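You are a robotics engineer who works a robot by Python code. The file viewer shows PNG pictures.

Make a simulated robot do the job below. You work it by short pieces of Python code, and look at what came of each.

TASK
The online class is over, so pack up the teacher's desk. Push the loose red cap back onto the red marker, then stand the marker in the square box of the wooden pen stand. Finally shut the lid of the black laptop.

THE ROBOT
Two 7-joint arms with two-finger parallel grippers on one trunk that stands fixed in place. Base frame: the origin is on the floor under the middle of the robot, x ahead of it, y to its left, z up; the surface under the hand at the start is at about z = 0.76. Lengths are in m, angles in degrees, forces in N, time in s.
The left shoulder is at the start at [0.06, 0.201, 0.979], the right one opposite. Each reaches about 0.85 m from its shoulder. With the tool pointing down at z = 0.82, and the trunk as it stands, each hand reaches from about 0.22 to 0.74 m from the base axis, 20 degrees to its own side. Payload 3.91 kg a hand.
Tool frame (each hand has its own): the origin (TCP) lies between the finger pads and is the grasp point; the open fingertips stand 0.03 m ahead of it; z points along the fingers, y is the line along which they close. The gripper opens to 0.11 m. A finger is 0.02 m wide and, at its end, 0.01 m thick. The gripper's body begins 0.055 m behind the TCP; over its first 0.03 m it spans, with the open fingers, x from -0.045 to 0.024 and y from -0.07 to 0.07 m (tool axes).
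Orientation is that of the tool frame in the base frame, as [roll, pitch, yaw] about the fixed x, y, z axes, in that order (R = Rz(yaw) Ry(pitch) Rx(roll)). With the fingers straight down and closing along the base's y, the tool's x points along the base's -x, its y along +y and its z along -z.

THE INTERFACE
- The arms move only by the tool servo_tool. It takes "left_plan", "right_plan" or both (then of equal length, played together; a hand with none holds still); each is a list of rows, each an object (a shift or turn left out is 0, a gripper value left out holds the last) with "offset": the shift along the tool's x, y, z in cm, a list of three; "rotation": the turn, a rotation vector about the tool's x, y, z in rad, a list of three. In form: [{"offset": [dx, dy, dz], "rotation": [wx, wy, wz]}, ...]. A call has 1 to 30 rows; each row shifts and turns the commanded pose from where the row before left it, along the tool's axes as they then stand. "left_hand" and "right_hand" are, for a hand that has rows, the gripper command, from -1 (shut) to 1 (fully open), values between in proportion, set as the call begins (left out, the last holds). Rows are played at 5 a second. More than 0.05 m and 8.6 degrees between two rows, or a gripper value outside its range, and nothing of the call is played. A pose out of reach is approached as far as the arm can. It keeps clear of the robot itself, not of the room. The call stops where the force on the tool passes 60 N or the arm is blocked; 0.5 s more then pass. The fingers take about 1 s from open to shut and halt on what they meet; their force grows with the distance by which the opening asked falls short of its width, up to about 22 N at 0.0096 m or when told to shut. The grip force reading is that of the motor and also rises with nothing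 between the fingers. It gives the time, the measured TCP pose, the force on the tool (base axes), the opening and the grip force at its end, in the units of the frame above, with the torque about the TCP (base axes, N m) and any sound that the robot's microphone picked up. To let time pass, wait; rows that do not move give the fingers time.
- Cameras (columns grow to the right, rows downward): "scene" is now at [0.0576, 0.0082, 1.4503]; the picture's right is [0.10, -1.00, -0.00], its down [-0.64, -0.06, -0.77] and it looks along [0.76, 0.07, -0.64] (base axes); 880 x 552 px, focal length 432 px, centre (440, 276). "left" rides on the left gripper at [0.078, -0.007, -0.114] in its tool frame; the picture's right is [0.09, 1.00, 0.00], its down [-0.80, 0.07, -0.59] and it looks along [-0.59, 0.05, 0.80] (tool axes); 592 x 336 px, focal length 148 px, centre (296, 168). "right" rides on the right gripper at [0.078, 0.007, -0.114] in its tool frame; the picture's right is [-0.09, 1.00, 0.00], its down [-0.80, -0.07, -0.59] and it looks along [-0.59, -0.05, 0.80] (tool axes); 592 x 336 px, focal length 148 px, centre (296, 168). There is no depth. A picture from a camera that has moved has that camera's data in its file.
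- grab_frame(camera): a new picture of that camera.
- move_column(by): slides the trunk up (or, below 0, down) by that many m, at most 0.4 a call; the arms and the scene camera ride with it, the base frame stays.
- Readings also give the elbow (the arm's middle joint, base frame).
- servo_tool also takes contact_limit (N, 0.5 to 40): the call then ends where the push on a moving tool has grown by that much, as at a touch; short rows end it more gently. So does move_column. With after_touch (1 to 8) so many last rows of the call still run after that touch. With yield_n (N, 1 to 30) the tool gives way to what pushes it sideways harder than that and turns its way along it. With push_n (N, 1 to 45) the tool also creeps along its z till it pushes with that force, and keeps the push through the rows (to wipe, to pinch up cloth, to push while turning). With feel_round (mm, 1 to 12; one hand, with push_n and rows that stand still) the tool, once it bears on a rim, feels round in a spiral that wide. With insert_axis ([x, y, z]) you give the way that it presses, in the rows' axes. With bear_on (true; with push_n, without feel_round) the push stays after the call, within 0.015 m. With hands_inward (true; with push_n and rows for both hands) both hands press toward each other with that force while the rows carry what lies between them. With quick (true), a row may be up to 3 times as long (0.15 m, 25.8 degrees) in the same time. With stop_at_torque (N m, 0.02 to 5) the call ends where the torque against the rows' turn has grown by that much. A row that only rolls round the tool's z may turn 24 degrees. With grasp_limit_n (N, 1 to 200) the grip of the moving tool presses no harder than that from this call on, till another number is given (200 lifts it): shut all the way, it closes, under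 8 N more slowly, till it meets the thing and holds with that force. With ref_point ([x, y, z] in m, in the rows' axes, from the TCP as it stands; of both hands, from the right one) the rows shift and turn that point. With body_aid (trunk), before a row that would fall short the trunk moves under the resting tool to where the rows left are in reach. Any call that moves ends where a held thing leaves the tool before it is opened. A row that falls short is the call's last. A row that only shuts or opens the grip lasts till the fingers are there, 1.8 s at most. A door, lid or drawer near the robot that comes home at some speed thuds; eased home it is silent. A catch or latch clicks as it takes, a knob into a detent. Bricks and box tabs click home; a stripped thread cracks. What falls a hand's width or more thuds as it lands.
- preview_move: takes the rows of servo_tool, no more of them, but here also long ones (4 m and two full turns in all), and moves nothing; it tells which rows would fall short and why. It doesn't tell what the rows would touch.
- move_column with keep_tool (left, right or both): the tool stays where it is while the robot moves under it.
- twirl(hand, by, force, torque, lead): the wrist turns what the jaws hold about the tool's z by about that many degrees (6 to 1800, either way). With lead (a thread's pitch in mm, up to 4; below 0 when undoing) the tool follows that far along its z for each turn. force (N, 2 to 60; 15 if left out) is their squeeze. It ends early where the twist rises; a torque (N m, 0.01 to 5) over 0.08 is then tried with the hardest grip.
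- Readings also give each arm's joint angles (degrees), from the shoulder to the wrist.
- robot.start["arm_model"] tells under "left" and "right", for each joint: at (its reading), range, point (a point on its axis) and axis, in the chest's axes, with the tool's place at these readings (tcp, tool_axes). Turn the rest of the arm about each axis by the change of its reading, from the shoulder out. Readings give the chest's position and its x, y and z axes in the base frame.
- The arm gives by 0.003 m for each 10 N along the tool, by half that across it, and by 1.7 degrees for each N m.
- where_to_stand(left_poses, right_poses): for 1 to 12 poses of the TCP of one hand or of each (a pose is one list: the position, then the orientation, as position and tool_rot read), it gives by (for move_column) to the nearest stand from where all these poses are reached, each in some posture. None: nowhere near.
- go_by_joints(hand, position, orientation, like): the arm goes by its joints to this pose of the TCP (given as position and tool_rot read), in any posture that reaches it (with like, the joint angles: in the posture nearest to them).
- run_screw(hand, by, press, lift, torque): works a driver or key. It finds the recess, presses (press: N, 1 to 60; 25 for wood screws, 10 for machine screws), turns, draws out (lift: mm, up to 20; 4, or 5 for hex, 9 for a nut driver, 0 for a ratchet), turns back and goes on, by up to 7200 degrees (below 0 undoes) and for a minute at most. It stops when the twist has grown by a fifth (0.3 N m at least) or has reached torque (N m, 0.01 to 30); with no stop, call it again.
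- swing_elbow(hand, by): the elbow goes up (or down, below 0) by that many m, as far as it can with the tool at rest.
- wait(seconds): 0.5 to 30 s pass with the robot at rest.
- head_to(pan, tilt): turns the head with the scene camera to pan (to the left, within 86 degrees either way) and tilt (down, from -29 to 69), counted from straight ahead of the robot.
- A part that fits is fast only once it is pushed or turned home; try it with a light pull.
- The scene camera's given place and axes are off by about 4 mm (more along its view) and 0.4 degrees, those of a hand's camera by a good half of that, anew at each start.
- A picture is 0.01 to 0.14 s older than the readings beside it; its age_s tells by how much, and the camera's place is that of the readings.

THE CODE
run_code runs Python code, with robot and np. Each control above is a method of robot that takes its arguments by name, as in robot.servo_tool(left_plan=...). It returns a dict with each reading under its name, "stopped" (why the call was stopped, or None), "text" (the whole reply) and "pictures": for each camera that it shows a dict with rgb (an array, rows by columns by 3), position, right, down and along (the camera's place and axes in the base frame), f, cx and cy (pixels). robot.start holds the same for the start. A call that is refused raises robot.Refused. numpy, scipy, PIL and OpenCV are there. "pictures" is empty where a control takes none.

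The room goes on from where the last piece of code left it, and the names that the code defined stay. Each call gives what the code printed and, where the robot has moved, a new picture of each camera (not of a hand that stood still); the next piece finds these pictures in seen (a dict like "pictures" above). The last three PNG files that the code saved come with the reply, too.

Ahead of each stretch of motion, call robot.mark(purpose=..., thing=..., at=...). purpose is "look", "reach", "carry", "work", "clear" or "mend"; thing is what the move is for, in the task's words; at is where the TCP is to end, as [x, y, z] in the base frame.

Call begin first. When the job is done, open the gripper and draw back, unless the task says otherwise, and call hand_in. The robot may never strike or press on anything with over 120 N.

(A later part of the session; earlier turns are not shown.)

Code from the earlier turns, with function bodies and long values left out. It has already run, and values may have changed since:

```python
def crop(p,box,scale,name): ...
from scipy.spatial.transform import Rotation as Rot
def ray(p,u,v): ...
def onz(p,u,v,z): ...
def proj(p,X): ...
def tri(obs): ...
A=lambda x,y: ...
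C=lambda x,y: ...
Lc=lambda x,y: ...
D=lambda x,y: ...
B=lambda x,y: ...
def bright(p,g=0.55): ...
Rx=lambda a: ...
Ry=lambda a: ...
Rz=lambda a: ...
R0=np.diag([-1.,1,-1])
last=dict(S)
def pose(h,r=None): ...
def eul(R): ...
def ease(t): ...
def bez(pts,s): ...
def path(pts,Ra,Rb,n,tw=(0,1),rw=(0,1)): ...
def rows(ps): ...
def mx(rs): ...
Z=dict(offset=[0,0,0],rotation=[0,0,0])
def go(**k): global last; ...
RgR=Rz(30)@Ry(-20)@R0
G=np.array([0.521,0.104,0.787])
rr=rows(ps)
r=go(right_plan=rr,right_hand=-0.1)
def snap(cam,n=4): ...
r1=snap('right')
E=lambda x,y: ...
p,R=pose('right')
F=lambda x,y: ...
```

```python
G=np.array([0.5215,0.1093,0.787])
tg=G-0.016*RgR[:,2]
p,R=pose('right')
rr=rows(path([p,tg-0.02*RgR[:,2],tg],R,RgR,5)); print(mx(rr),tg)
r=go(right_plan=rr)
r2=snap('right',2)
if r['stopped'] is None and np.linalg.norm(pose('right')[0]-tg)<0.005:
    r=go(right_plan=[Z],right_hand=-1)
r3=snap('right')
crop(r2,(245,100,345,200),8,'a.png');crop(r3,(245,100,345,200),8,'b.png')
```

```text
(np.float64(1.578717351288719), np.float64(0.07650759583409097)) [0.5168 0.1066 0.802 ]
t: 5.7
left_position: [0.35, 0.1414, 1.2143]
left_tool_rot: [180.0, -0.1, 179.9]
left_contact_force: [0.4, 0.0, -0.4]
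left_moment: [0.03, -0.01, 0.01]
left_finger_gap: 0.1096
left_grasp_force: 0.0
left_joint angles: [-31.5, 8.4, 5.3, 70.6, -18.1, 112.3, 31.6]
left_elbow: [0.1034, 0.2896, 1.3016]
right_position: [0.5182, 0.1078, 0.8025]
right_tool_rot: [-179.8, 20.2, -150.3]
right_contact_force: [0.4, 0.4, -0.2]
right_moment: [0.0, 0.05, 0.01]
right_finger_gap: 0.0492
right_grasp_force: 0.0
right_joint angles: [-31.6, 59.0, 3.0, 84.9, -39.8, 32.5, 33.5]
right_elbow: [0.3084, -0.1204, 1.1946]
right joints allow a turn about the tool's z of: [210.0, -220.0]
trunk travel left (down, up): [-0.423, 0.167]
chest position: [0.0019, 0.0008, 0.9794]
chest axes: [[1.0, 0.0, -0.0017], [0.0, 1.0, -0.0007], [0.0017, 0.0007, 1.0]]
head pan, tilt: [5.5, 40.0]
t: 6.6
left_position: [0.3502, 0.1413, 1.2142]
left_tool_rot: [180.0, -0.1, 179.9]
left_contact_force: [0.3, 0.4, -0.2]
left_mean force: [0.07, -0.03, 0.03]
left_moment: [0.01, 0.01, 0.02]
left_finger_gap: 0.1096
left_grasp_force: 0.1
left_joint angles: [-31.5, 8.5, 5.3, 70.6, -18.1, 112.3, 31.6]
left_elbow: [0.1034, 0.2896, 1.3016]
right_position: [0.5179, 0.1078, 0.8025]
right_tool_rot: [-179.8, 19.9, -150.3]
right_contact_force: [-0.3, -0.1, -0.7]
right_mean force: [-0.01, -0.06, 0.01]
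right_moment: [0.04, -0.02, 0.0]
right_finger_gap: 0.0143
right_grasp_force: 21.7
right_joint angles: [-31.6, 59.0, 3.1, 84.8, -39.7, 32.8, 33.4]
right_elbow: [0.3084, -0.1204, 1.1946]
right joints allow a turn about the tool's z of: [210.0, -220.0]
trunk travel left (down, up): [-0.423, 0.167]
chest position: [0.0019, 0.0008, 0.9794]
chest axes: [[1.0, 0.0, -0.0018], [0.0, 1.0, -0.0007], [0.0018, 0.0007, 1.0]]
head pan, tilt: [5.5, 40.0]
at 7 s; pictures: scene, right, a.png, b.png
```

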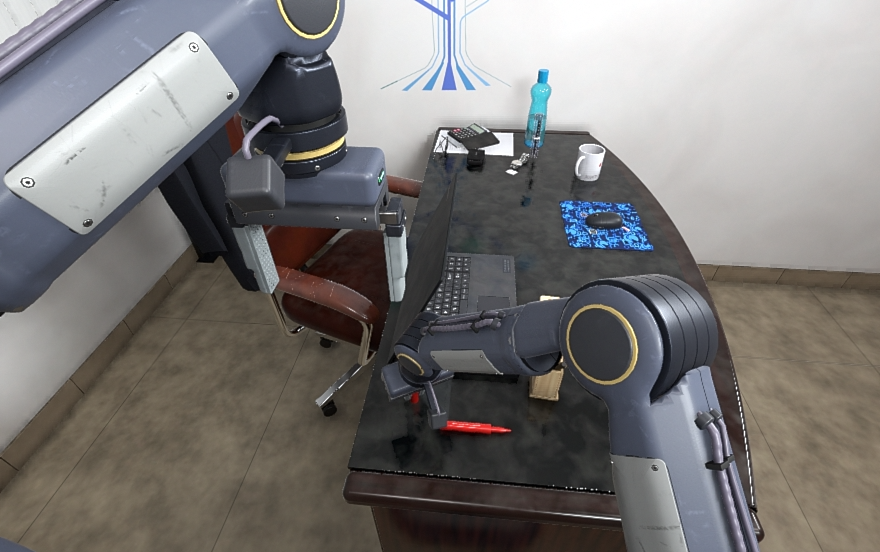

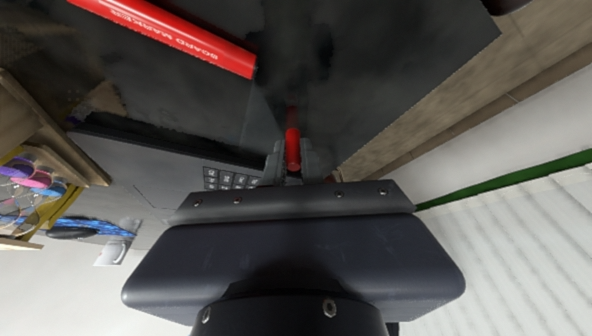

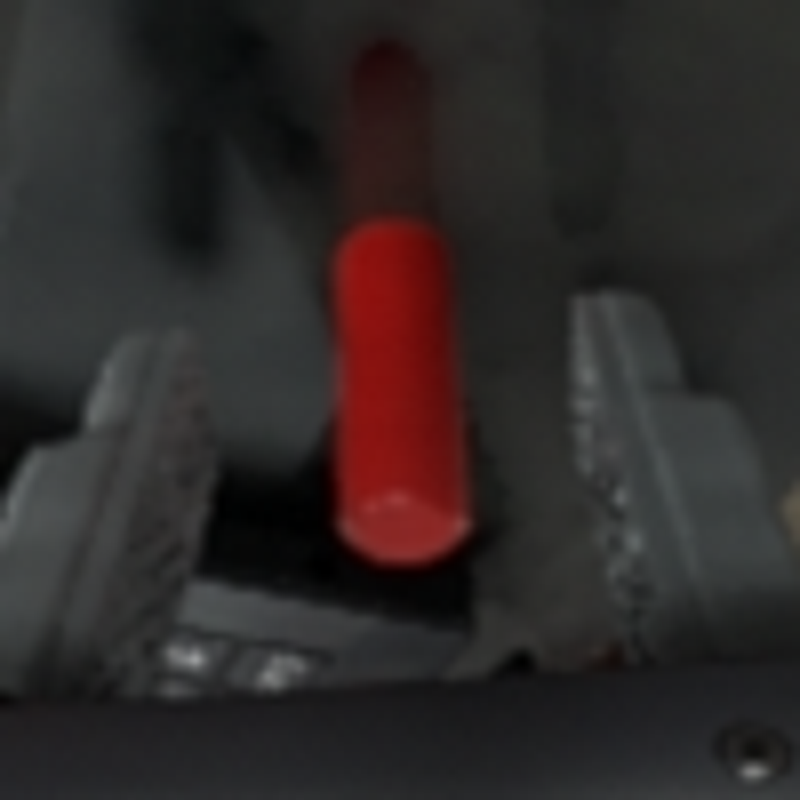

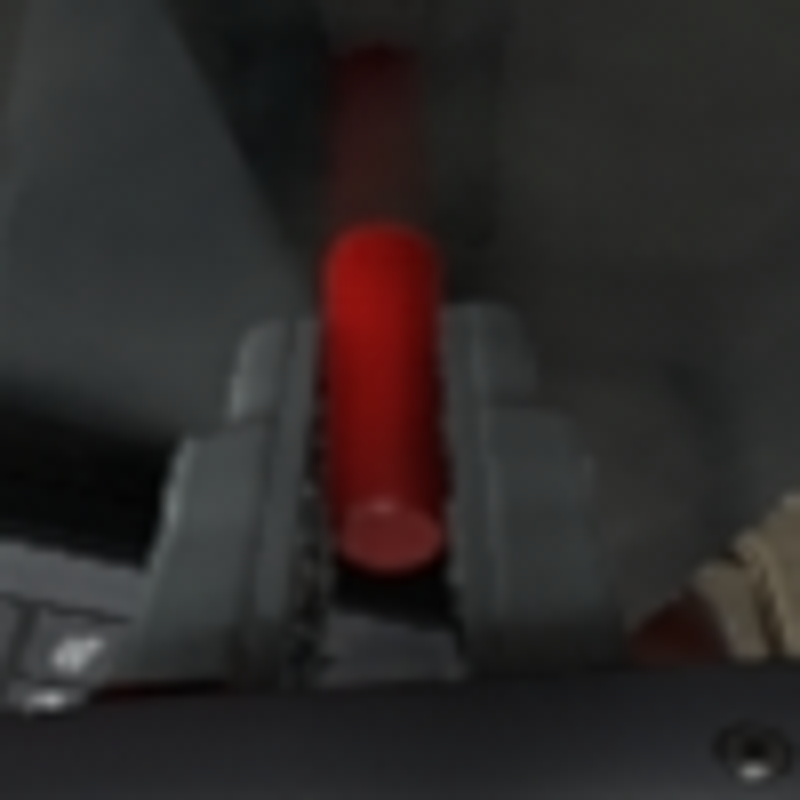

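```python
p,R=pose('right')
mouth_t=R.T@(np.array([0.5225,0.1085,0.7555])-p); mouth_t[1]=0
ax_t=R.T@np.array([0,0,-1.]); ax_t[1]=0; ax_t/=np.linalg.norm(ax_t)
print(mouth_t,ax_t)
TH=50
a=Rx(TH)@np.array([0,0,-1.])
RcR=Rx(TH)@RgR
M=np.array([0.455,-0.09,0.95])
pcR=M-RcR@mouth_t
N=20
psR=path([p,p+[-0.008,-0.005,0.09],pcR+[0.01,0.10,-0.02],pcR],R,RcR,N,tw=(0,0.68),rw=(0.12,0.72))
pl,Rl=pose('left')
RgL=Rz(-90)@R0
preL=np.array([0.4715,0.002,0.835])
psL=path([pl,[0.40,0.14,1.08],preL+[0,0.01,0.12],preL],Rl,RgL,N,tw=(0.2,1),rw=(0.08,0.95))
def hand_pts(p,R):
    pts=[[x,y,z] for x in (-0.045,0.024) for y in (-0.085,0,0.085) for z in (-0.055,-0.11)]+[[0,0,0.047],[0.10,0,-0.114]]
    pts+=[[0.05*np.cos(t),0.05*np.sin(t),z] for t in np.arange(0,6.28,0.785) for z in (-0.15,-0.2,-0.26)]
    pts+=[[0,y,z] for y in (-0.035,0.035) for z in (-0.03,0.03)]
    return p+np.array(pts)@R.T
from scipy.spatial.distance import cdist
print([round(cdist(hand_pts(*u),hand_pts(*v)).min(),3) for u,v in zip(psR,psL)])
rR,rL=rows(psR),rows(psL); print(mx(rR),mx(rL),pcR)
print(robot.preview_move(right_plan=rR,left_plan=rL)['text'])
```

```text
[0.0119 0.     0.0457] [0.3404 0.     0.9403]
[np.float64(0.141), np.float64(0.137), np.float64(0.125), np.float64(0.111), np.float64(0.101), np.float64(0.098), np.float64(0.115), np.float64(0.122), np.float64(0.128), np.float64(0.119), np.float64(0.116), np.float64(0.107), np.float64(0.111), np.float64(0.108), np.float64(0.088), np.float64(0.073), np.float64(0.061), np.float64(0.056), np.float64(0.049), np.float64(0.046), np.float64(0.046)]
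(np.float64(3.5078791422700055), np.float64(6.260488662656667)) (np.float64(3.9853816462367644), np.float64(7.737375497503546)) [ 0.4512 -0.1274  0.9785]
every row is in reach
at 7 s; pictures: scene
```

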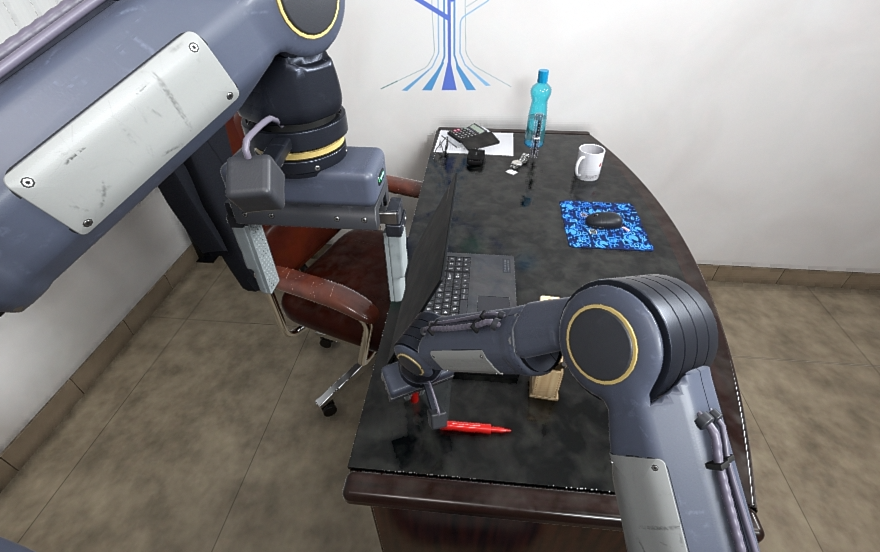

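```python
robot.mark(purpose='reach',thing='red marker',at=[0.4715,0.002,0.788])
r=go(right_plan=rR,left_plan=rL,left_hand=-0.15)
l4=snap('left'); r4=snap('right'); s4=snap('scene')
crop(l4,(220,40,380,200),6,'a.png'); crop(r4,(245,100,345,200),8,'b.png')
for X in ([0.4715,0.054,0.764],[0.4715,-0.038,0.764],[0.4715,-0.075,0.764]): print((proj(l4,X)-[220,40])*6)
```

```text
t: 11.8
left_position: [0.4741, 0.0003, 0.836]
left_tool_rot: [179.8, -0.1, 90.0]
left_contact_force: [0.2, -0.6, -0.3]
left_moment: [0.02, 0.02, -0.02]
left_finger_gap: 0.0465
left_grasp_force: 0.1
left_joint angles: [-20.0, 49.0, 10.6, 89.7, -31.6, 55.9, -41.2]
left_elbow: [0.3003, 0.195, 1.2174]
right_position: [0.4516, -0.1303, 0.9761]
right_tool_rot: [125.4, 35.3, -176.8]
right_contact_force: [0.3, -0.5, 0.1]
right_moment: [0.01, 0.0, 0.01]
right_finger_gap: 0.0143
right_grasp_force: 21.6
right_joint angles: [63.9, 34.1, 70.5, 113.4, 12.6, 35.5, -37.1]
right_elbow: [0.1422, -0.4572, 1.1833]
left joints allow a turn about the tool's z of: [150.0, -280.0]
right joints allow a turn about the tool's z of: [240.0, -200.0]
trunk travel left (down, up): [-0.423, 0.167]
chest position: [0.002, -0.0009, 0.9785]
chest axes: [[1.0, 0.0, -0.0019], [0.0, 1.0, 0.0009], [0.0019, -0.0009, 1.0]]
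head pan, tilt: [5.5, 40.0]
[476.3306 273.5508]
[438.2013 697.0801]
[427.7373 813.3102]
at 12 s; pictures: scene, right, left, a.png, b.png
```

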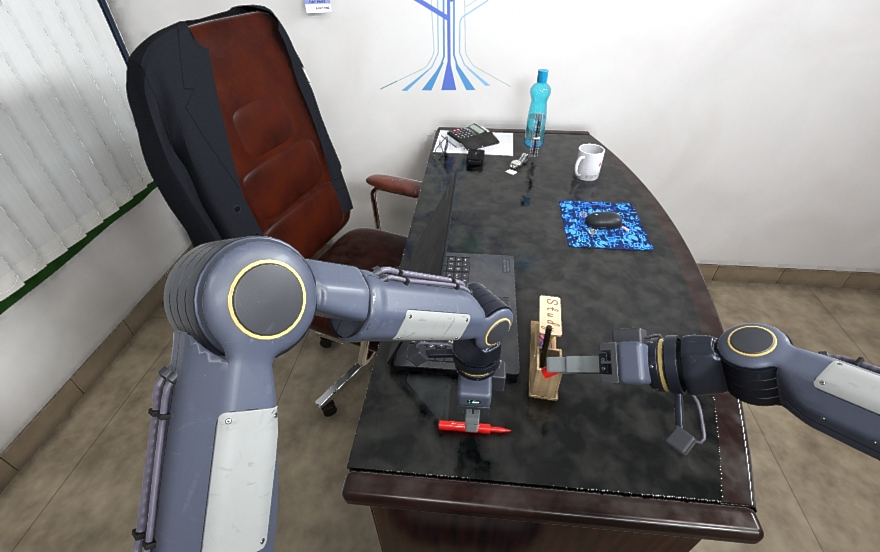

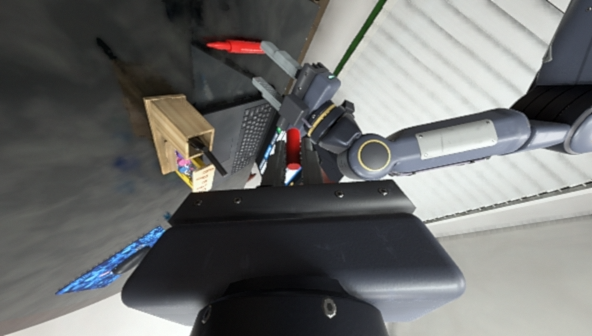

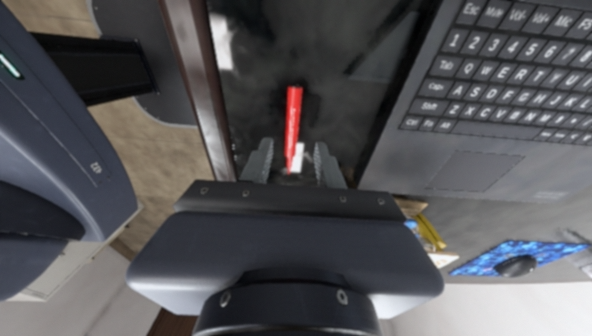

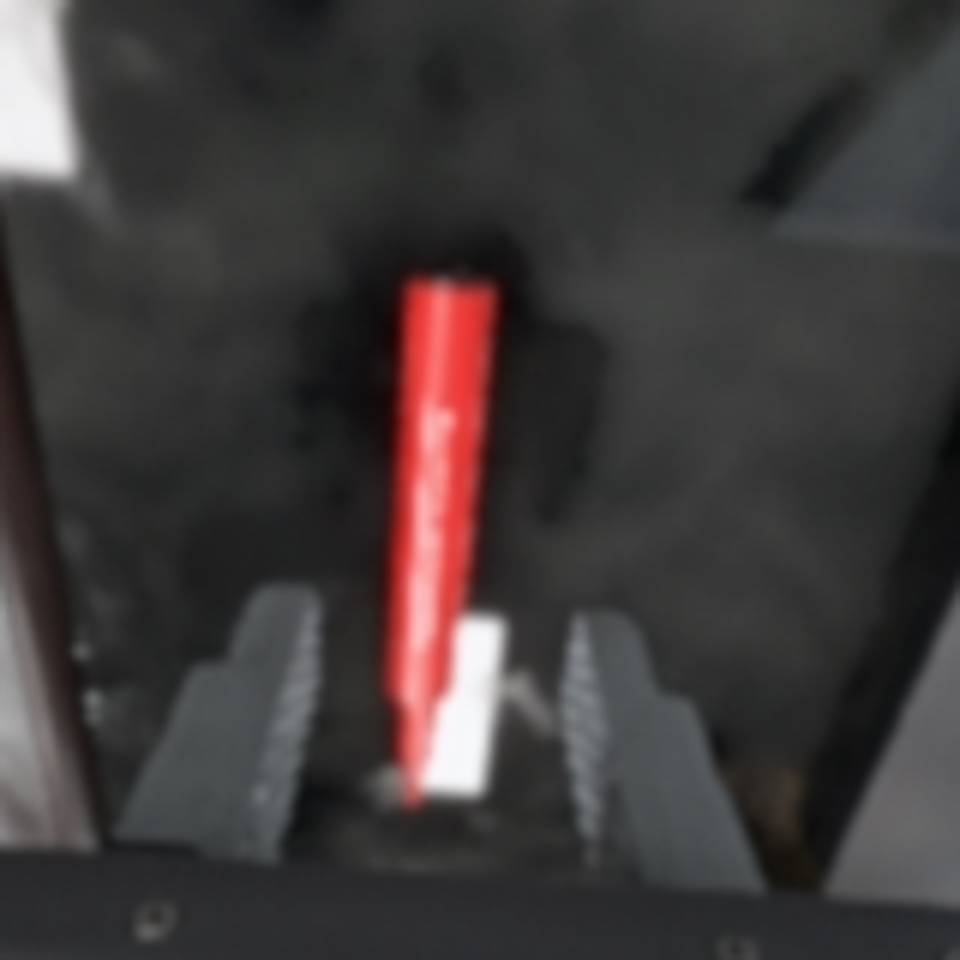

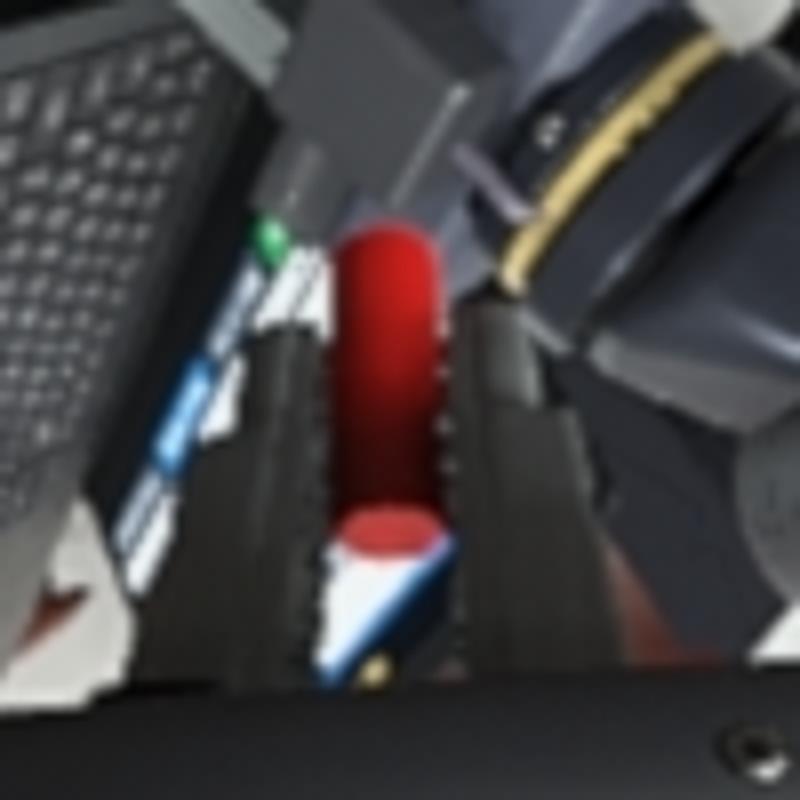

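```python
pl,Rl=pose('left')
for y in (-0.02325,0.02325): print((proj(l4,pl+Rl@np.array([0.01,y,0.03]))-[220,40])*6)
H=lambda x,y:(l4,220+x/6,40+y/6)
print(onz(*H(453,282),0.764),onz(*H(419,697),0.764),onz(*H(412,810),0.764))
print(tri([H(453,282),Lc(574,253)]),tri([H(453,282),E(345,163)]),tri([H(419,697),F(338,100)]))
crop(bright(r4,0.7),(135,85,245,200),8,'a.png')
crop(s4,(525,340,625,400),10,'b.png')
pr,Rr=pose('right')
print((proj(s4,pr+Rr@mouth_t)-[525,340])*10,[(proj(s4,pr+Rr@np.array([x,0.017,0.03]))-[525,340])*10 for x in(-0.01,0.01)])
crop(r4,(195,25,305,115),8,'c.png')
print([(proj(r4,pl+Rl@np.array([0,y,0.03]))-[195,25])*8 for y in (-0.028,0.028)],(proj(r4,[0.4715,-0.075,0.764])-[195,25])*8)
```

```text
[337.712  580.3408]
[601.463  602.4082]
[0.4673 0.0522 0.764 ] [ 0.4668 -0.0384  0.764 ] [ 0.4672 -0.0742  0.764 ]
(array([0.4671, 0.0575, 0.7861]), [array([ 0.2, -2.5]), array([-0.6, -0. ])]) (array([0.4674, 0.0533, 0.7737]), [array([0.1, 0.3]), array([ 0.3, -0. ])]) (array([ 0.4668, -0.0321,  0.7744]), [array([0. , 0.1]), array([0.3, 0. ])])
[111.4886 311.9566] [array([160.3848, 145.1531]), array([164.3256, 291.9132])]
[array([573.3569, 168.6991]), array([506.3087, 439.7291])] [ 66.9135 157.5962]
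at 12 s; pictures: a.png, b.png, c.png
```

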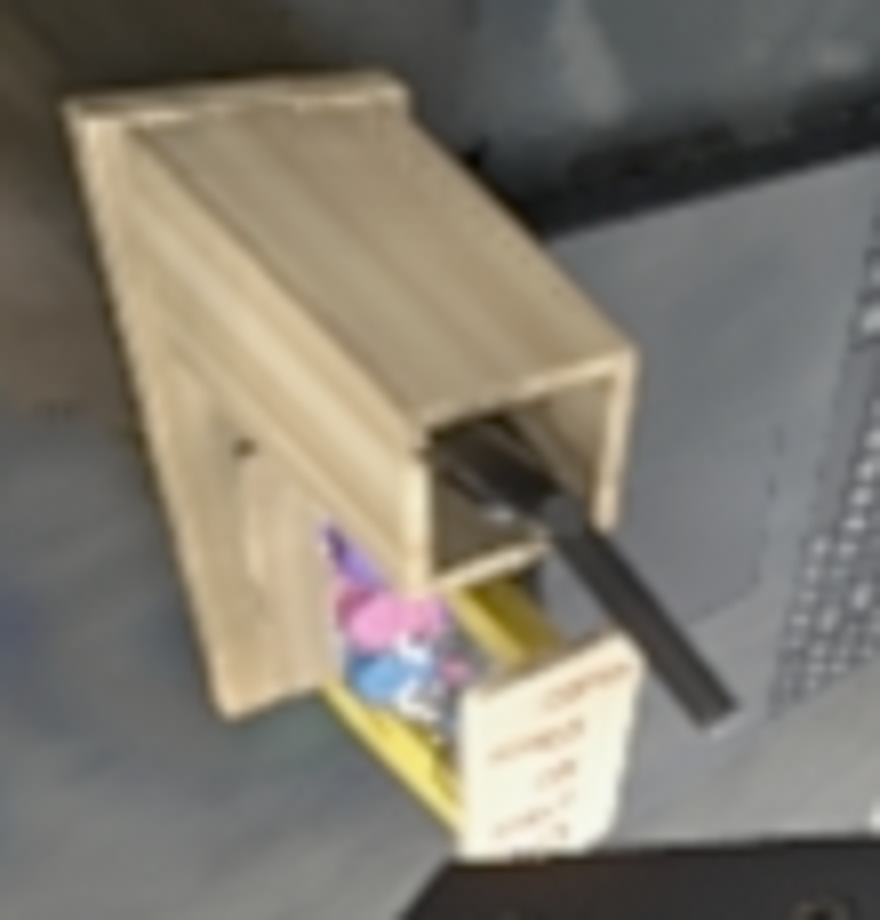

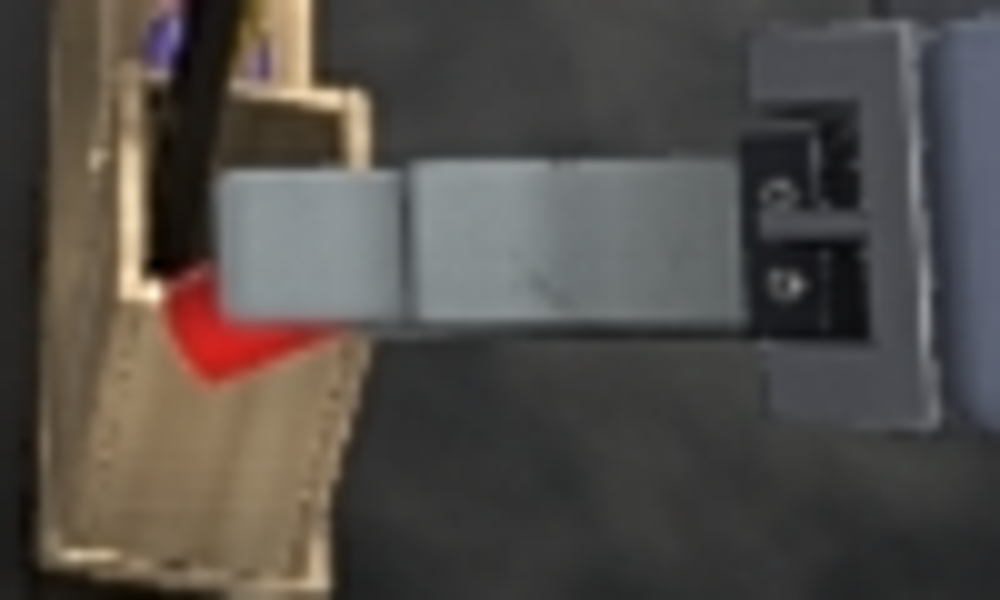

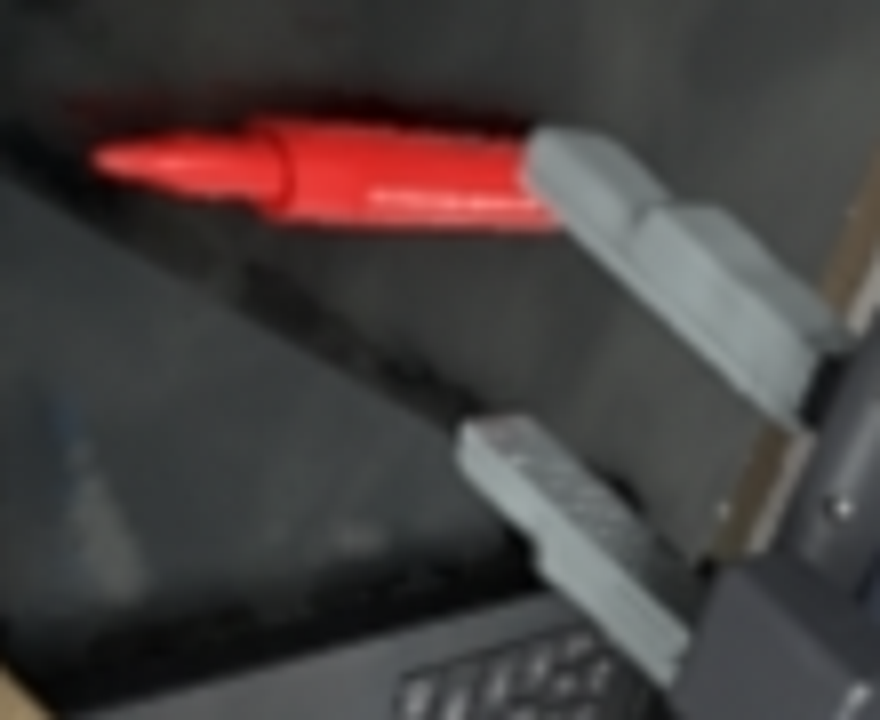

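```python
def go(**k):
    global last
    r=robot.servo_tool(**k); last={**last,**r}
    print('\n'.join(l for l in r['text'].split('\n') if not any(w in l for w in ('chest','trunk','head pan','joints allow'))));print('--'); return r
tg=np.array([0.4715,0.001,0.7865])
pl,Rl=pose('left')
rL=rows([(pl+(tg-pl)*t,Rl if t==0 else RgL) for t in np.linspace(0,1,11)])
r=go(left_plan=rL,contact_limit=3)
r5=snap('right'); crop(bright(r5,0.7),(195,15,305,105),8,'c.png')
```

```text
t: 14.5
left_position: [0.4683, 0.0018, 0.7903]
left_tool_rot: [179.9, -0.1, 90.0]
left_contact_force: [-0.3, 0.4, 0.4]
left_moment: [0.02, 0.01, -0.02]
left_finger_gap: 0.0465
left_grasp_force: 0.1
left_joint angles: [-19.4, 53.3, 8.6, 91.8, -33.9, 49.4, -39.3]
left_elbow: [0.313, 0.1839, 1.1967]
right_position: [0.4516, -0.1303, 0.9762]
right_tool_rot: [125.4, 35.3, -176.8]
right_contact_force: [0.4, -0.2, 0.6]
right_moment: [-0.01, 0.02, 0.0]
right_finger_gap: 0.0143
right_grasp_force: 22.6
right_joint angles: [63.9, 34.1, 70.5, 113.4, 12.6, 35.5, -37.1]
right_elbow: [0.1422, -0.4572, 1.1833]
stopped in row 10 (left hand): the force on the tool changed by as much as was asked; the commanded pose now lies on the row's line, as far along as the tool got
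--
at 14 s; pictures: scene, left, c.png
```

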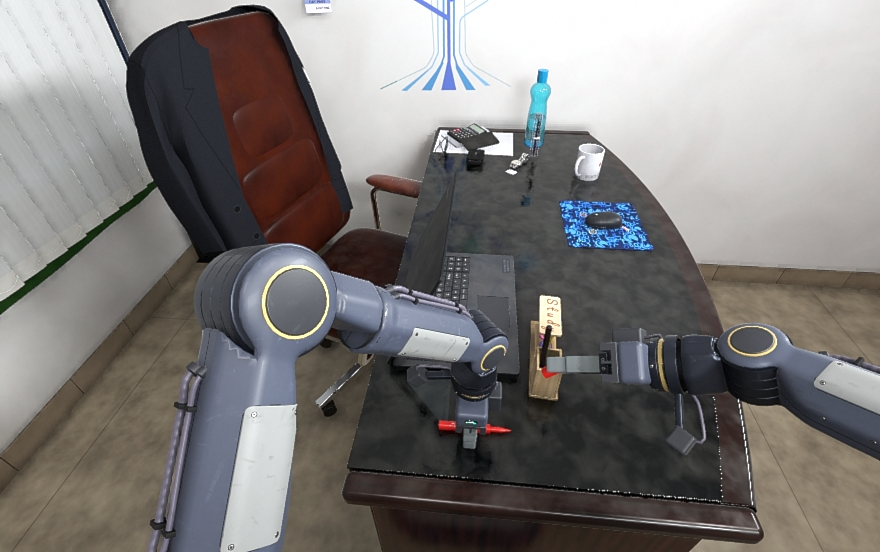

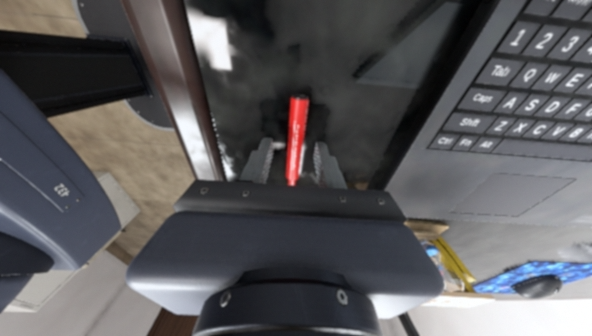

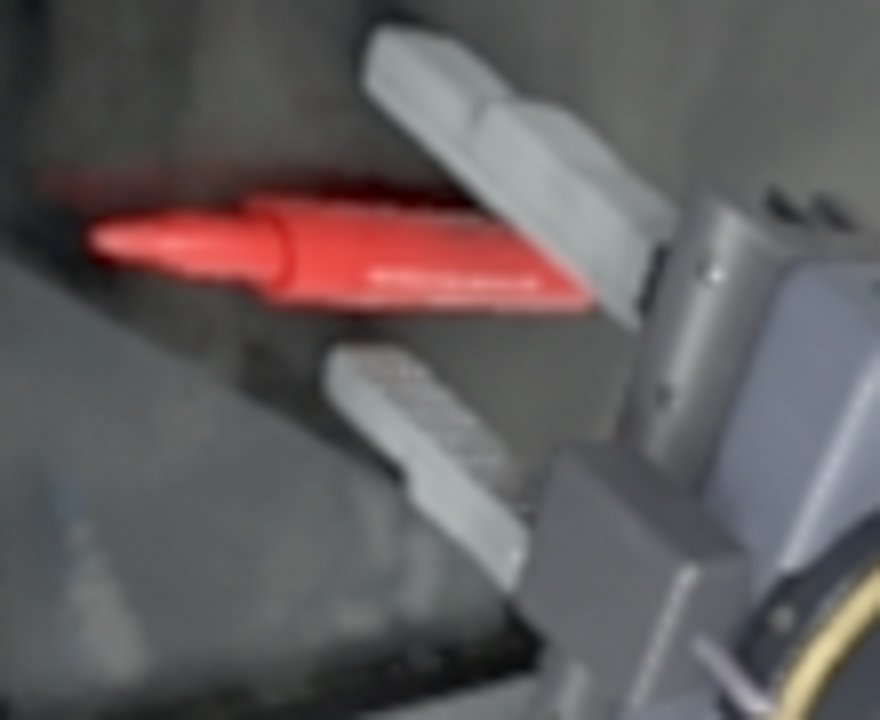

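```python
r=go(left_plan=[dict(offset=[0,0.25,0],rotation=[0,0,0]),Z,Z,Z],left_hand=-1)
l6=snap('left'); r6=snap('right'); s6=snap('scene')
crop(l6,(240,80,350,200),8,'a.png'); crop(bright(r6,0.7),(195,15,305,105),8,'c.png')
```

```text
t: 15.6
left_position: [0.47, 0.0019, 0.7896]
left_tool_rot: [-180.0, -0.1, 90.1]
left_contact_force: [0.4, 0.9, -0.4]
left_mean force: [0.25, 0.25, 0.31]
left_moment: [-0.02, 0.02, 0.02]
left_finger_gap: 0.0138
left_grasp_force: 21.7
left_joint angles: [-19.3, 53.5, 8.6, 91.3, -33.8, 49.8, -39.7]
left_elbow: [0.3184, 0.1871, 1.1957]
right_position: [0.4516, -0.1303, 0.9761]
right_tool_rot: [125.4, 35.3, -176.8]
right_contact_force: [0.1, 0.3, 0.0]
right_mean force: [0.21, 0.14, 0.15]
right_moment: [-0.02, -0.03, 0.01]
right_finger_gap: 0.0143
right_grasp_force: 21.8
right_joint angles: [63.9, 34.1, 70.6, 113.4, 12.6, 35.5, -37.1]
right_elbow: [0.1422, -0.4572, 1.1833]
--
at 16 s; pictures: scene, left, a.png, c.png
```

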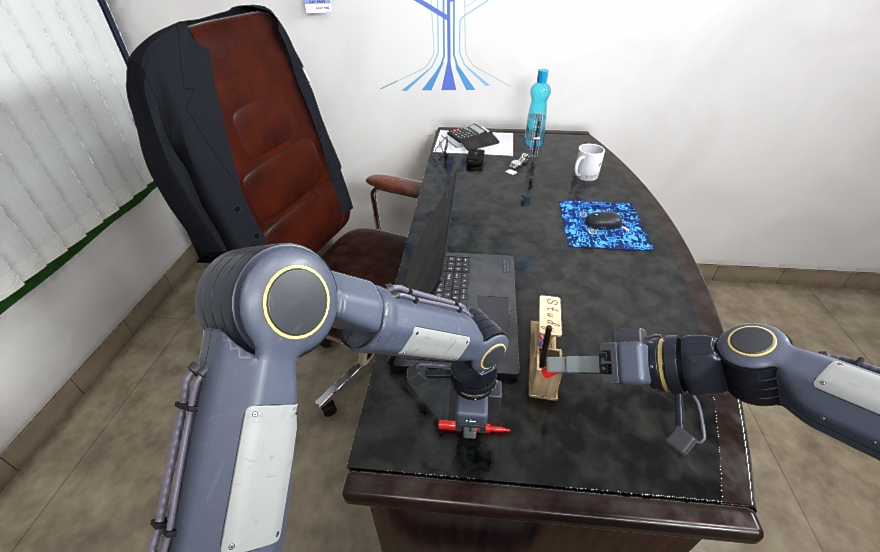

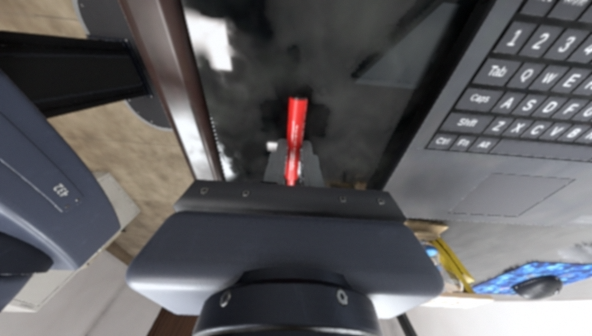

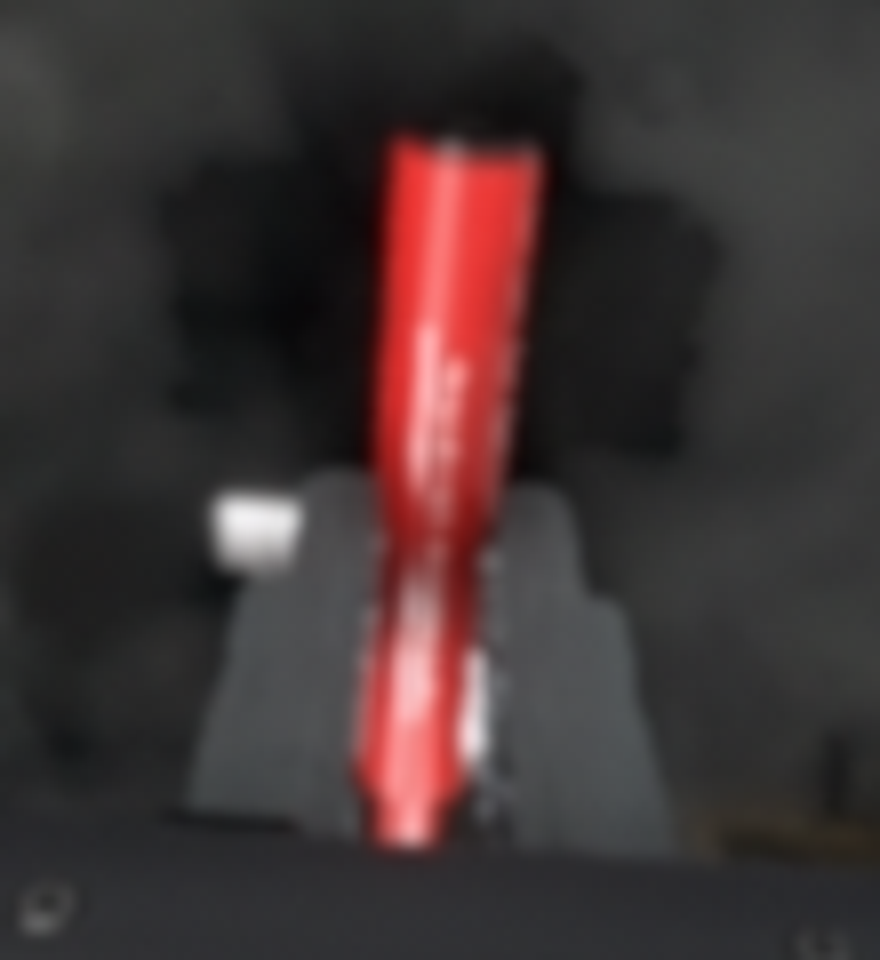

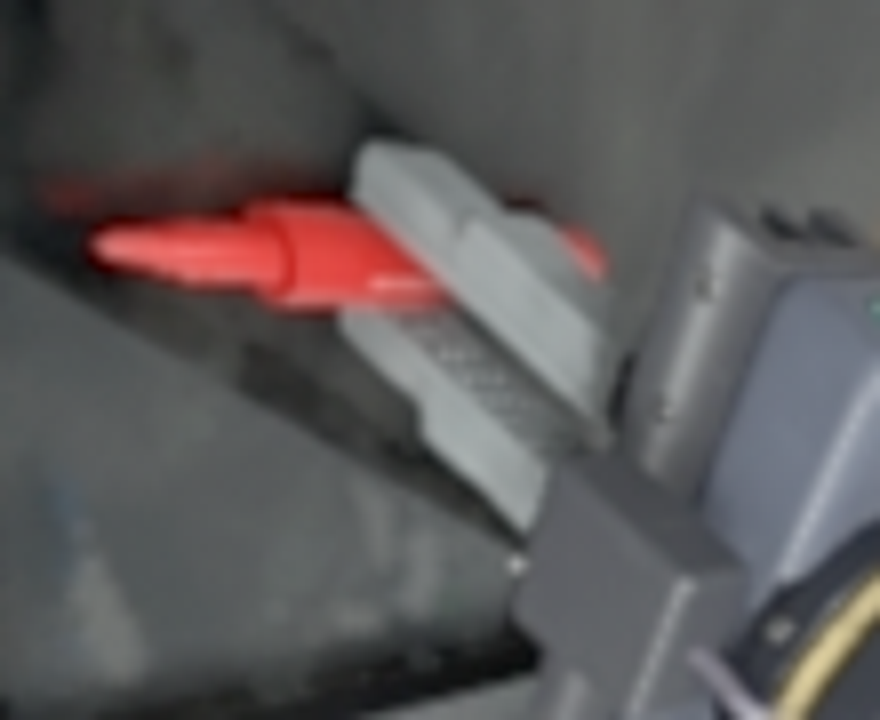

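```python
mouth_t=np.array([0.0125,0,0.0425])
tip_t=np.array([-0.075,0,0.022])
pr,Rr=pose('right'); a=Rr@ax_t; Mw=pr+Rr@mouth_t; print(a,Mw)
RcL=Rx(-40)@RgL
v=np.cross(RcL[:,0],a); RcL=Rot.from_rotvec(v).as_matrix()@RcL
pcL=Mw+0.012*a-RcL@tip_t
pl,Rl=pose('left')
psL=path([pl,pl+[0,0.008,0.05],pcL+0.025*a,pcL],Rl,RcL,10,rw=(0.15,0.95))
for q,Q in psL: print(q,q+Q@tip_t,q+Q@np.array([0.052,0,0.03]))
rL=rows(psL); print(mx(rL))
t=robot.preview_move(left_plan=rL)['text']; print(t)
if 'every row is in reach' in t:
    robot.mark(purpose='carry',thing='red marker',at=pcL.tolist())
    r=go(left_plan=rL)
    l7=snap('left'); r7=snap('right'); s7=snap('scene')
    crop(r7,(245,60,345,180),8,'a.png'); crop(s7,(460,340,600,430),8,'b.png'); crop(l7,(240,80,350,200),8,'c.png')
```

```text
[-0.0059  0.7673 -0.6412] [ 0.4537 -0.0955  0.9488]
[0.47   0.0019 0.7896] [ 0.4701 -0.0731  0.7675] [0.4699 0.054  0.7597]
[0.47   0.0024 0.7931] [ 0.4701 -0.0725  0.771 ] [0.4699 0.0545 0.7632]
[0.4696 0.0037 0.8026] [ 0.4698 -0.0715  0.7811] [0.4695 0.0555 0.7723]
[0.4686 0.0049 0.8167] [ 0.4687 -0.0713  0.7994] [0.4684 0.0549 0.7835]
[0.4665 0.0055 0.8337] [ 0.4667 -0.0721  0.824 ] [0.4663 0.052  0.7958]
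[0.4635 0.0049 0.8522] [ 0.4637 -0.0733  0.8519] [0.4633 0.0464 0.8089]
[0.46   0.0027 0.8704] [ 0.4603 -0.0749  0.8803] [0.4597 0.0383 0.8221]
[ 0.4566 -0.0012  0.8868] [ 0.457 -0.077  0.906] [0.4564 0.0282 0.8345]
[ 0.4542 -0.0066  0.8996] [ 0.4547 -0.0801  0.9262] [0.454  0.0177 0.8447]
[ 0.4533 -0.0121  0.9074] [ 0.4537 -0.084   0.9381] [0.453  0.009  0.8512]
[ 0.4532 -0.0146  0.9099] [ 0.4536 -0.0863  0.9411] [0.4529 0.006  0.8535]
(np.float64(1.86973020333984), np.float64(7.458223787366746))
every row is in reach
t: 18.1
left_position: [0.4556, -0.014, 0.9102]
left_tool_rot: [-179.4, 40.2, 90.6]
left_contact_force: [-0.4, -0.4, 0.2]
left_moment: [-0.01, 0.03, -0.02]
left_finger_gap: 0.0138
left_grasp_force: 22.3
left_joint angles: [11.9, 40.1, 37.7, 101.5, -6.3, 38.8, -67.5]
left_elbow: [0.2744, 0.3323, 1.2043]
right_position: [0.4516, -0.1299, 0.9762]
right_tool_rot: [125.4, 35.3, -176.8]
right_contact_force: [-0.9, 0.4, -0.7]
right_moment: [0.01, 0.01, 0.03]
right_finger_gap: 0.0143
right_grasp_force: 22.2
right_joint angles: [63.9, 34.1, 70.5, 113.3, 12.6, 35.5, -37.1]
right_elbow: [0.1439, -0.4581, 1.1825]
--
at 18 s; pictures: scene, left, a.png, b.png, c.png
```

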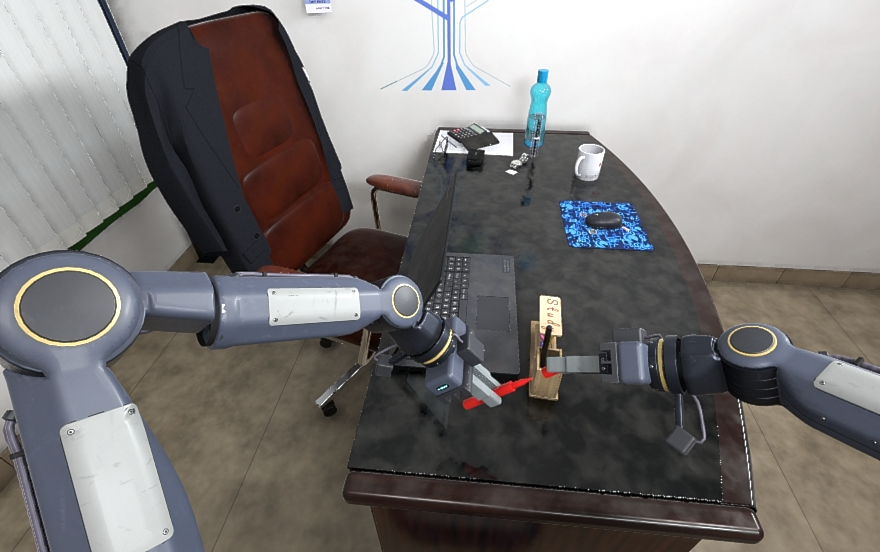

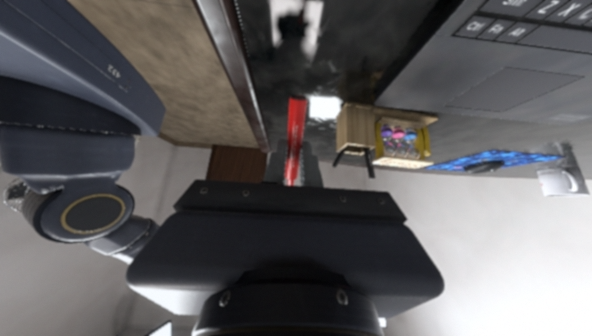

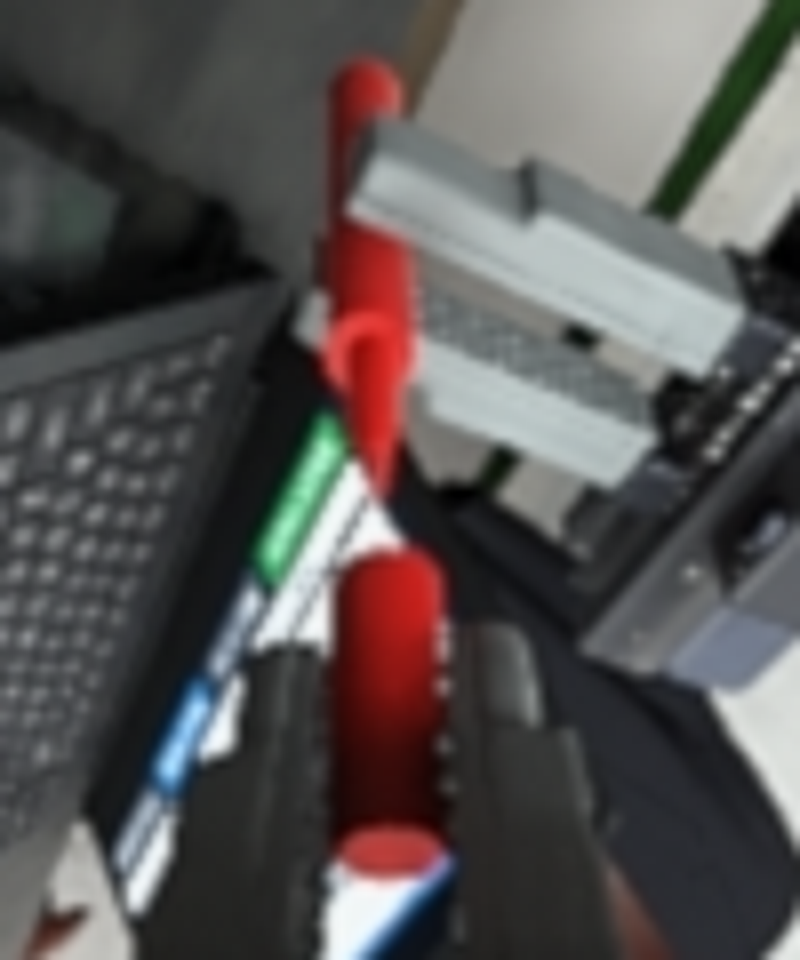

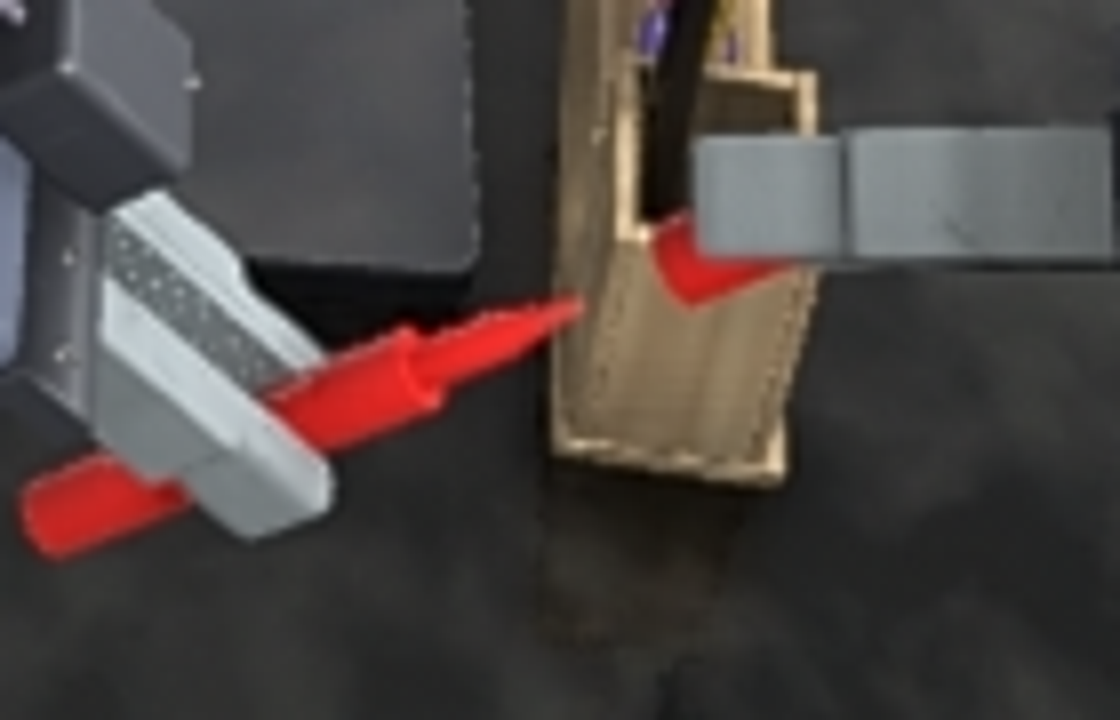

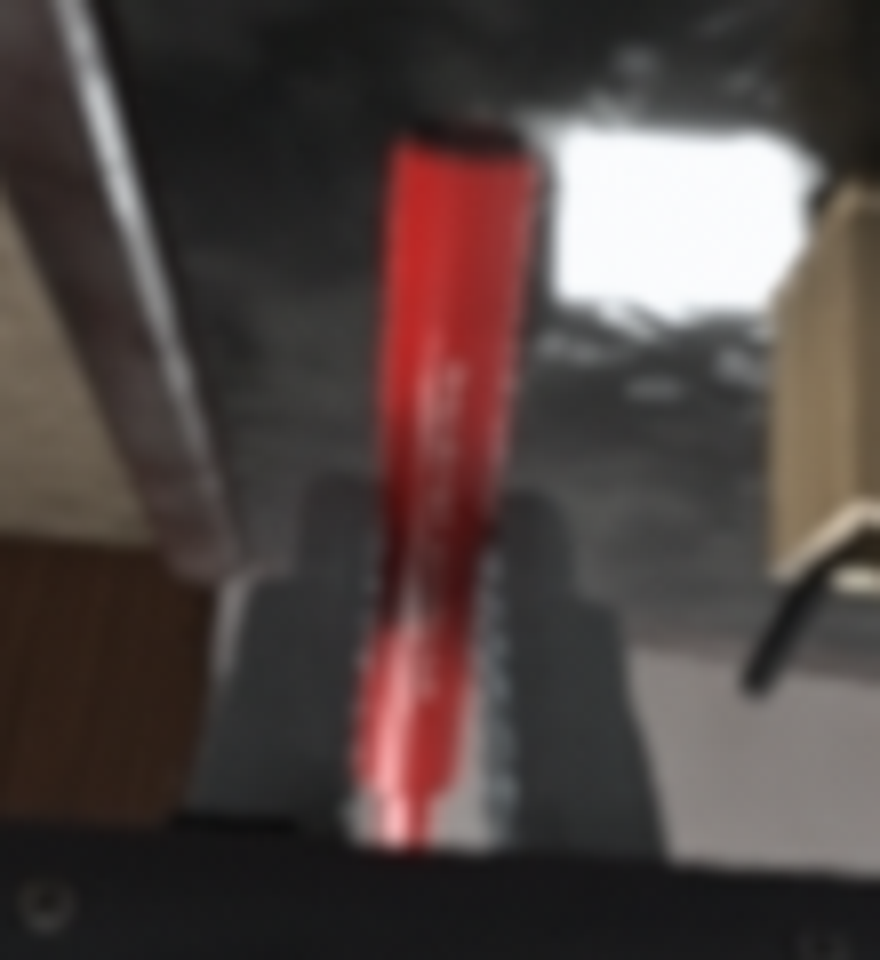

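```python
J=lambda x,y:(r7,245+x/8,60+y/8)
K=lambda x,y:(s7,460+x/8,340+y/8)
pr,Rr=pose('right'); pl,Rl=pose('left'); a=Rr@ax_t
Bs=np.array([np.cross(Rr[:,1],a),Rr[:,1],a])
pts=dict(mouth=[J(389,590),K(672,268)],tip=[J(381,503),K(585,302)],sh=[J(369,355),K(425,366)],butt=[J(366,92),K(38,522)])
X={}
for k,v in pts.items():
    X[k],e=tri(v); print(k,X[k],e,Bs@(X[k]-X['mouth'])*1000)
print('kin: tip',Bs@(pl+Rl@tip_t-(pr+Rr@mouth_t))*1000,'axis',Bs@Rl[:,0])
for s in (-0.045,0,0.015,0.05,0.14): print(s,(proj(r7,X['mouth']+a*s)-[245,60])*8,(proj(s7,X['mouth']+a*s)-[460,340])*8)
im=r7['rgb'].astype(float); red=np.clip((im[...,0]-np.maximum(im[...,1],im[...,2]))/(im[...,0]+10),0,1)
for v in list(range(70,76,2))+list(range(94,168,3)):
    w=np.clip((red[v,280:308]-0.25)/0.35,0,1); 
    if w.sum()>0.5: print(v,round((w*(np.arange(280,308)+.5)).sum()/w.sum(),2),round(w.sum(),1))
```

```text
mouth [ 0.4506 -0.1031  0.9511] [array([ 0.1, -1.1]), array([ 0.4, -0.7])] [0. 0. 0.]
tip [ 0.4512 -0.0895  0.939 ] [array([ 0. , -1.1]), array([ 0.3, -0.8])] [-0.2965 -0.8343 18.1648]
sh [ 0.4516 -0.0634  0.9155] [array([ 0. , -0.8]), array([ 0.2, -0.7])] [-0.2195 -2.2278 53.304 ]
butt [0.4509 0.0061 0.8577] [array([-0. , -1.3]), array([ 0.2, -1.2])] [ -0.15    -1.9742 143.6247]
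kin: tip [-2.5302 -0.6291 11.8931] axis [ 0.0046 -0.0037  1.    ]
-0.045 [397.2244 861.0294] [905.5943 171.6086]
0 [389.4126 581.2521] [674.9735 262.0467]
0.015 [387.3264 506.5327] [601.5618 290.8351]
0.05 [383.181  358.0692] [436.5316 355.5518]
0.14 [375.6434  88.1122] [ 48.5669 507.6924]
70 290.73 7.8
72 290.66 8.1
74 289.17 5.1
94 290.82 11.0
97 291.53 10.0
100 291.52 10.4
103 291.02 11.0
106 289.98 12.0
109 291.02 8.2
112 291.75 6.7
115 292.45 6.3
118 293.3 4.9
121 293.52 1.3
130 295.11 11.3
133 294.52 14.0
136 294.06 13.5
139 293.53 12.5
142 293.37 13.0
145 292.87 13.3
148 293.58 14.4
151 293.2 13.3
154 293.16 12.3
157 293.2 12.1
160 293.78 13.1
163 293.66 13.9
166 293.14 12.2
at 18 s; pictures: none, as the robot has not moved
```

```python
pr0,_=pose('right'); pl0,_=pose('left')
robot.mark(purpose='work',thing='red cap',at=(pr0+a*0.054).tolist())
rr=[dict(offset=(ax_t*0.5+(np.array([0,-0.035,0]) if i<3 else 0)).tolist(),rotation=[0,0,0]) for i in range(11)]
r=go(right_plan=rr,contact_limit=5)
def st():
    print('R moved',Bs@(pose('right')[0]-pr0)*1000,'L moved',Bs@(pose('left')[0]-pl0)*1000,'FR',Bs@np.array(last['right_contact_force']),'FL',Bs@np.array(last['left_contact_force']))
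def look():
    global l8,r8,s8
    l8=snap('left'); r8=snap('right'); s8=snap('scene')
    crop(r8,(245,60,345,180),8,'a.png'); crop(s8,(460,340,600,430),8,'b.png'); crop(l8,(240,80,350,200),8,'c.png')
st(); look()
```

```text
t: 20.7
left_position: [0.4544, -0.012, 0.9081]
left_tool_rot: [-179.4, 39.9, 90.6]
left_contact_force: [-0.4, 1.0, -2.3]
left_moment: [0.07, 0.0, 0.01]
left_finger_gap: 0.0138
left_grasp_force: 22.2
left_joint angles: [11.8, 40.1, 37.5, 101.5, -6.5, 38.8, -67.4]
left_elbow: [0.2744, 0.3323, 1.2043]
right_position: [0.4514, -0.0888, 0.94]
right_tool_rot: [125.3, 35.4, -177.0]
right_contact_force: [0.0, -2.3, 2.3]
right_moment: [0.01, -0.01, 0.0]
right_finger_gap: 0.0143
right_grasp_force: 22.6
right_joint angles: [55.0, 39.5, 64.5, 116.9, 10.3, 24.7, -37.0]
right_elbow: [0.1799, -0.4549, 1.1633]
--
R moved [ 0.6092 -1.2911 54.7508] L moved [1.188  0.3103 2.8883] FR [-0.1293  0.2603 -3.2397] FL [ 0.8992 -0.777   2.2445]
at 21 s; pictures: scene, right, a.png, b.png, c.png
```

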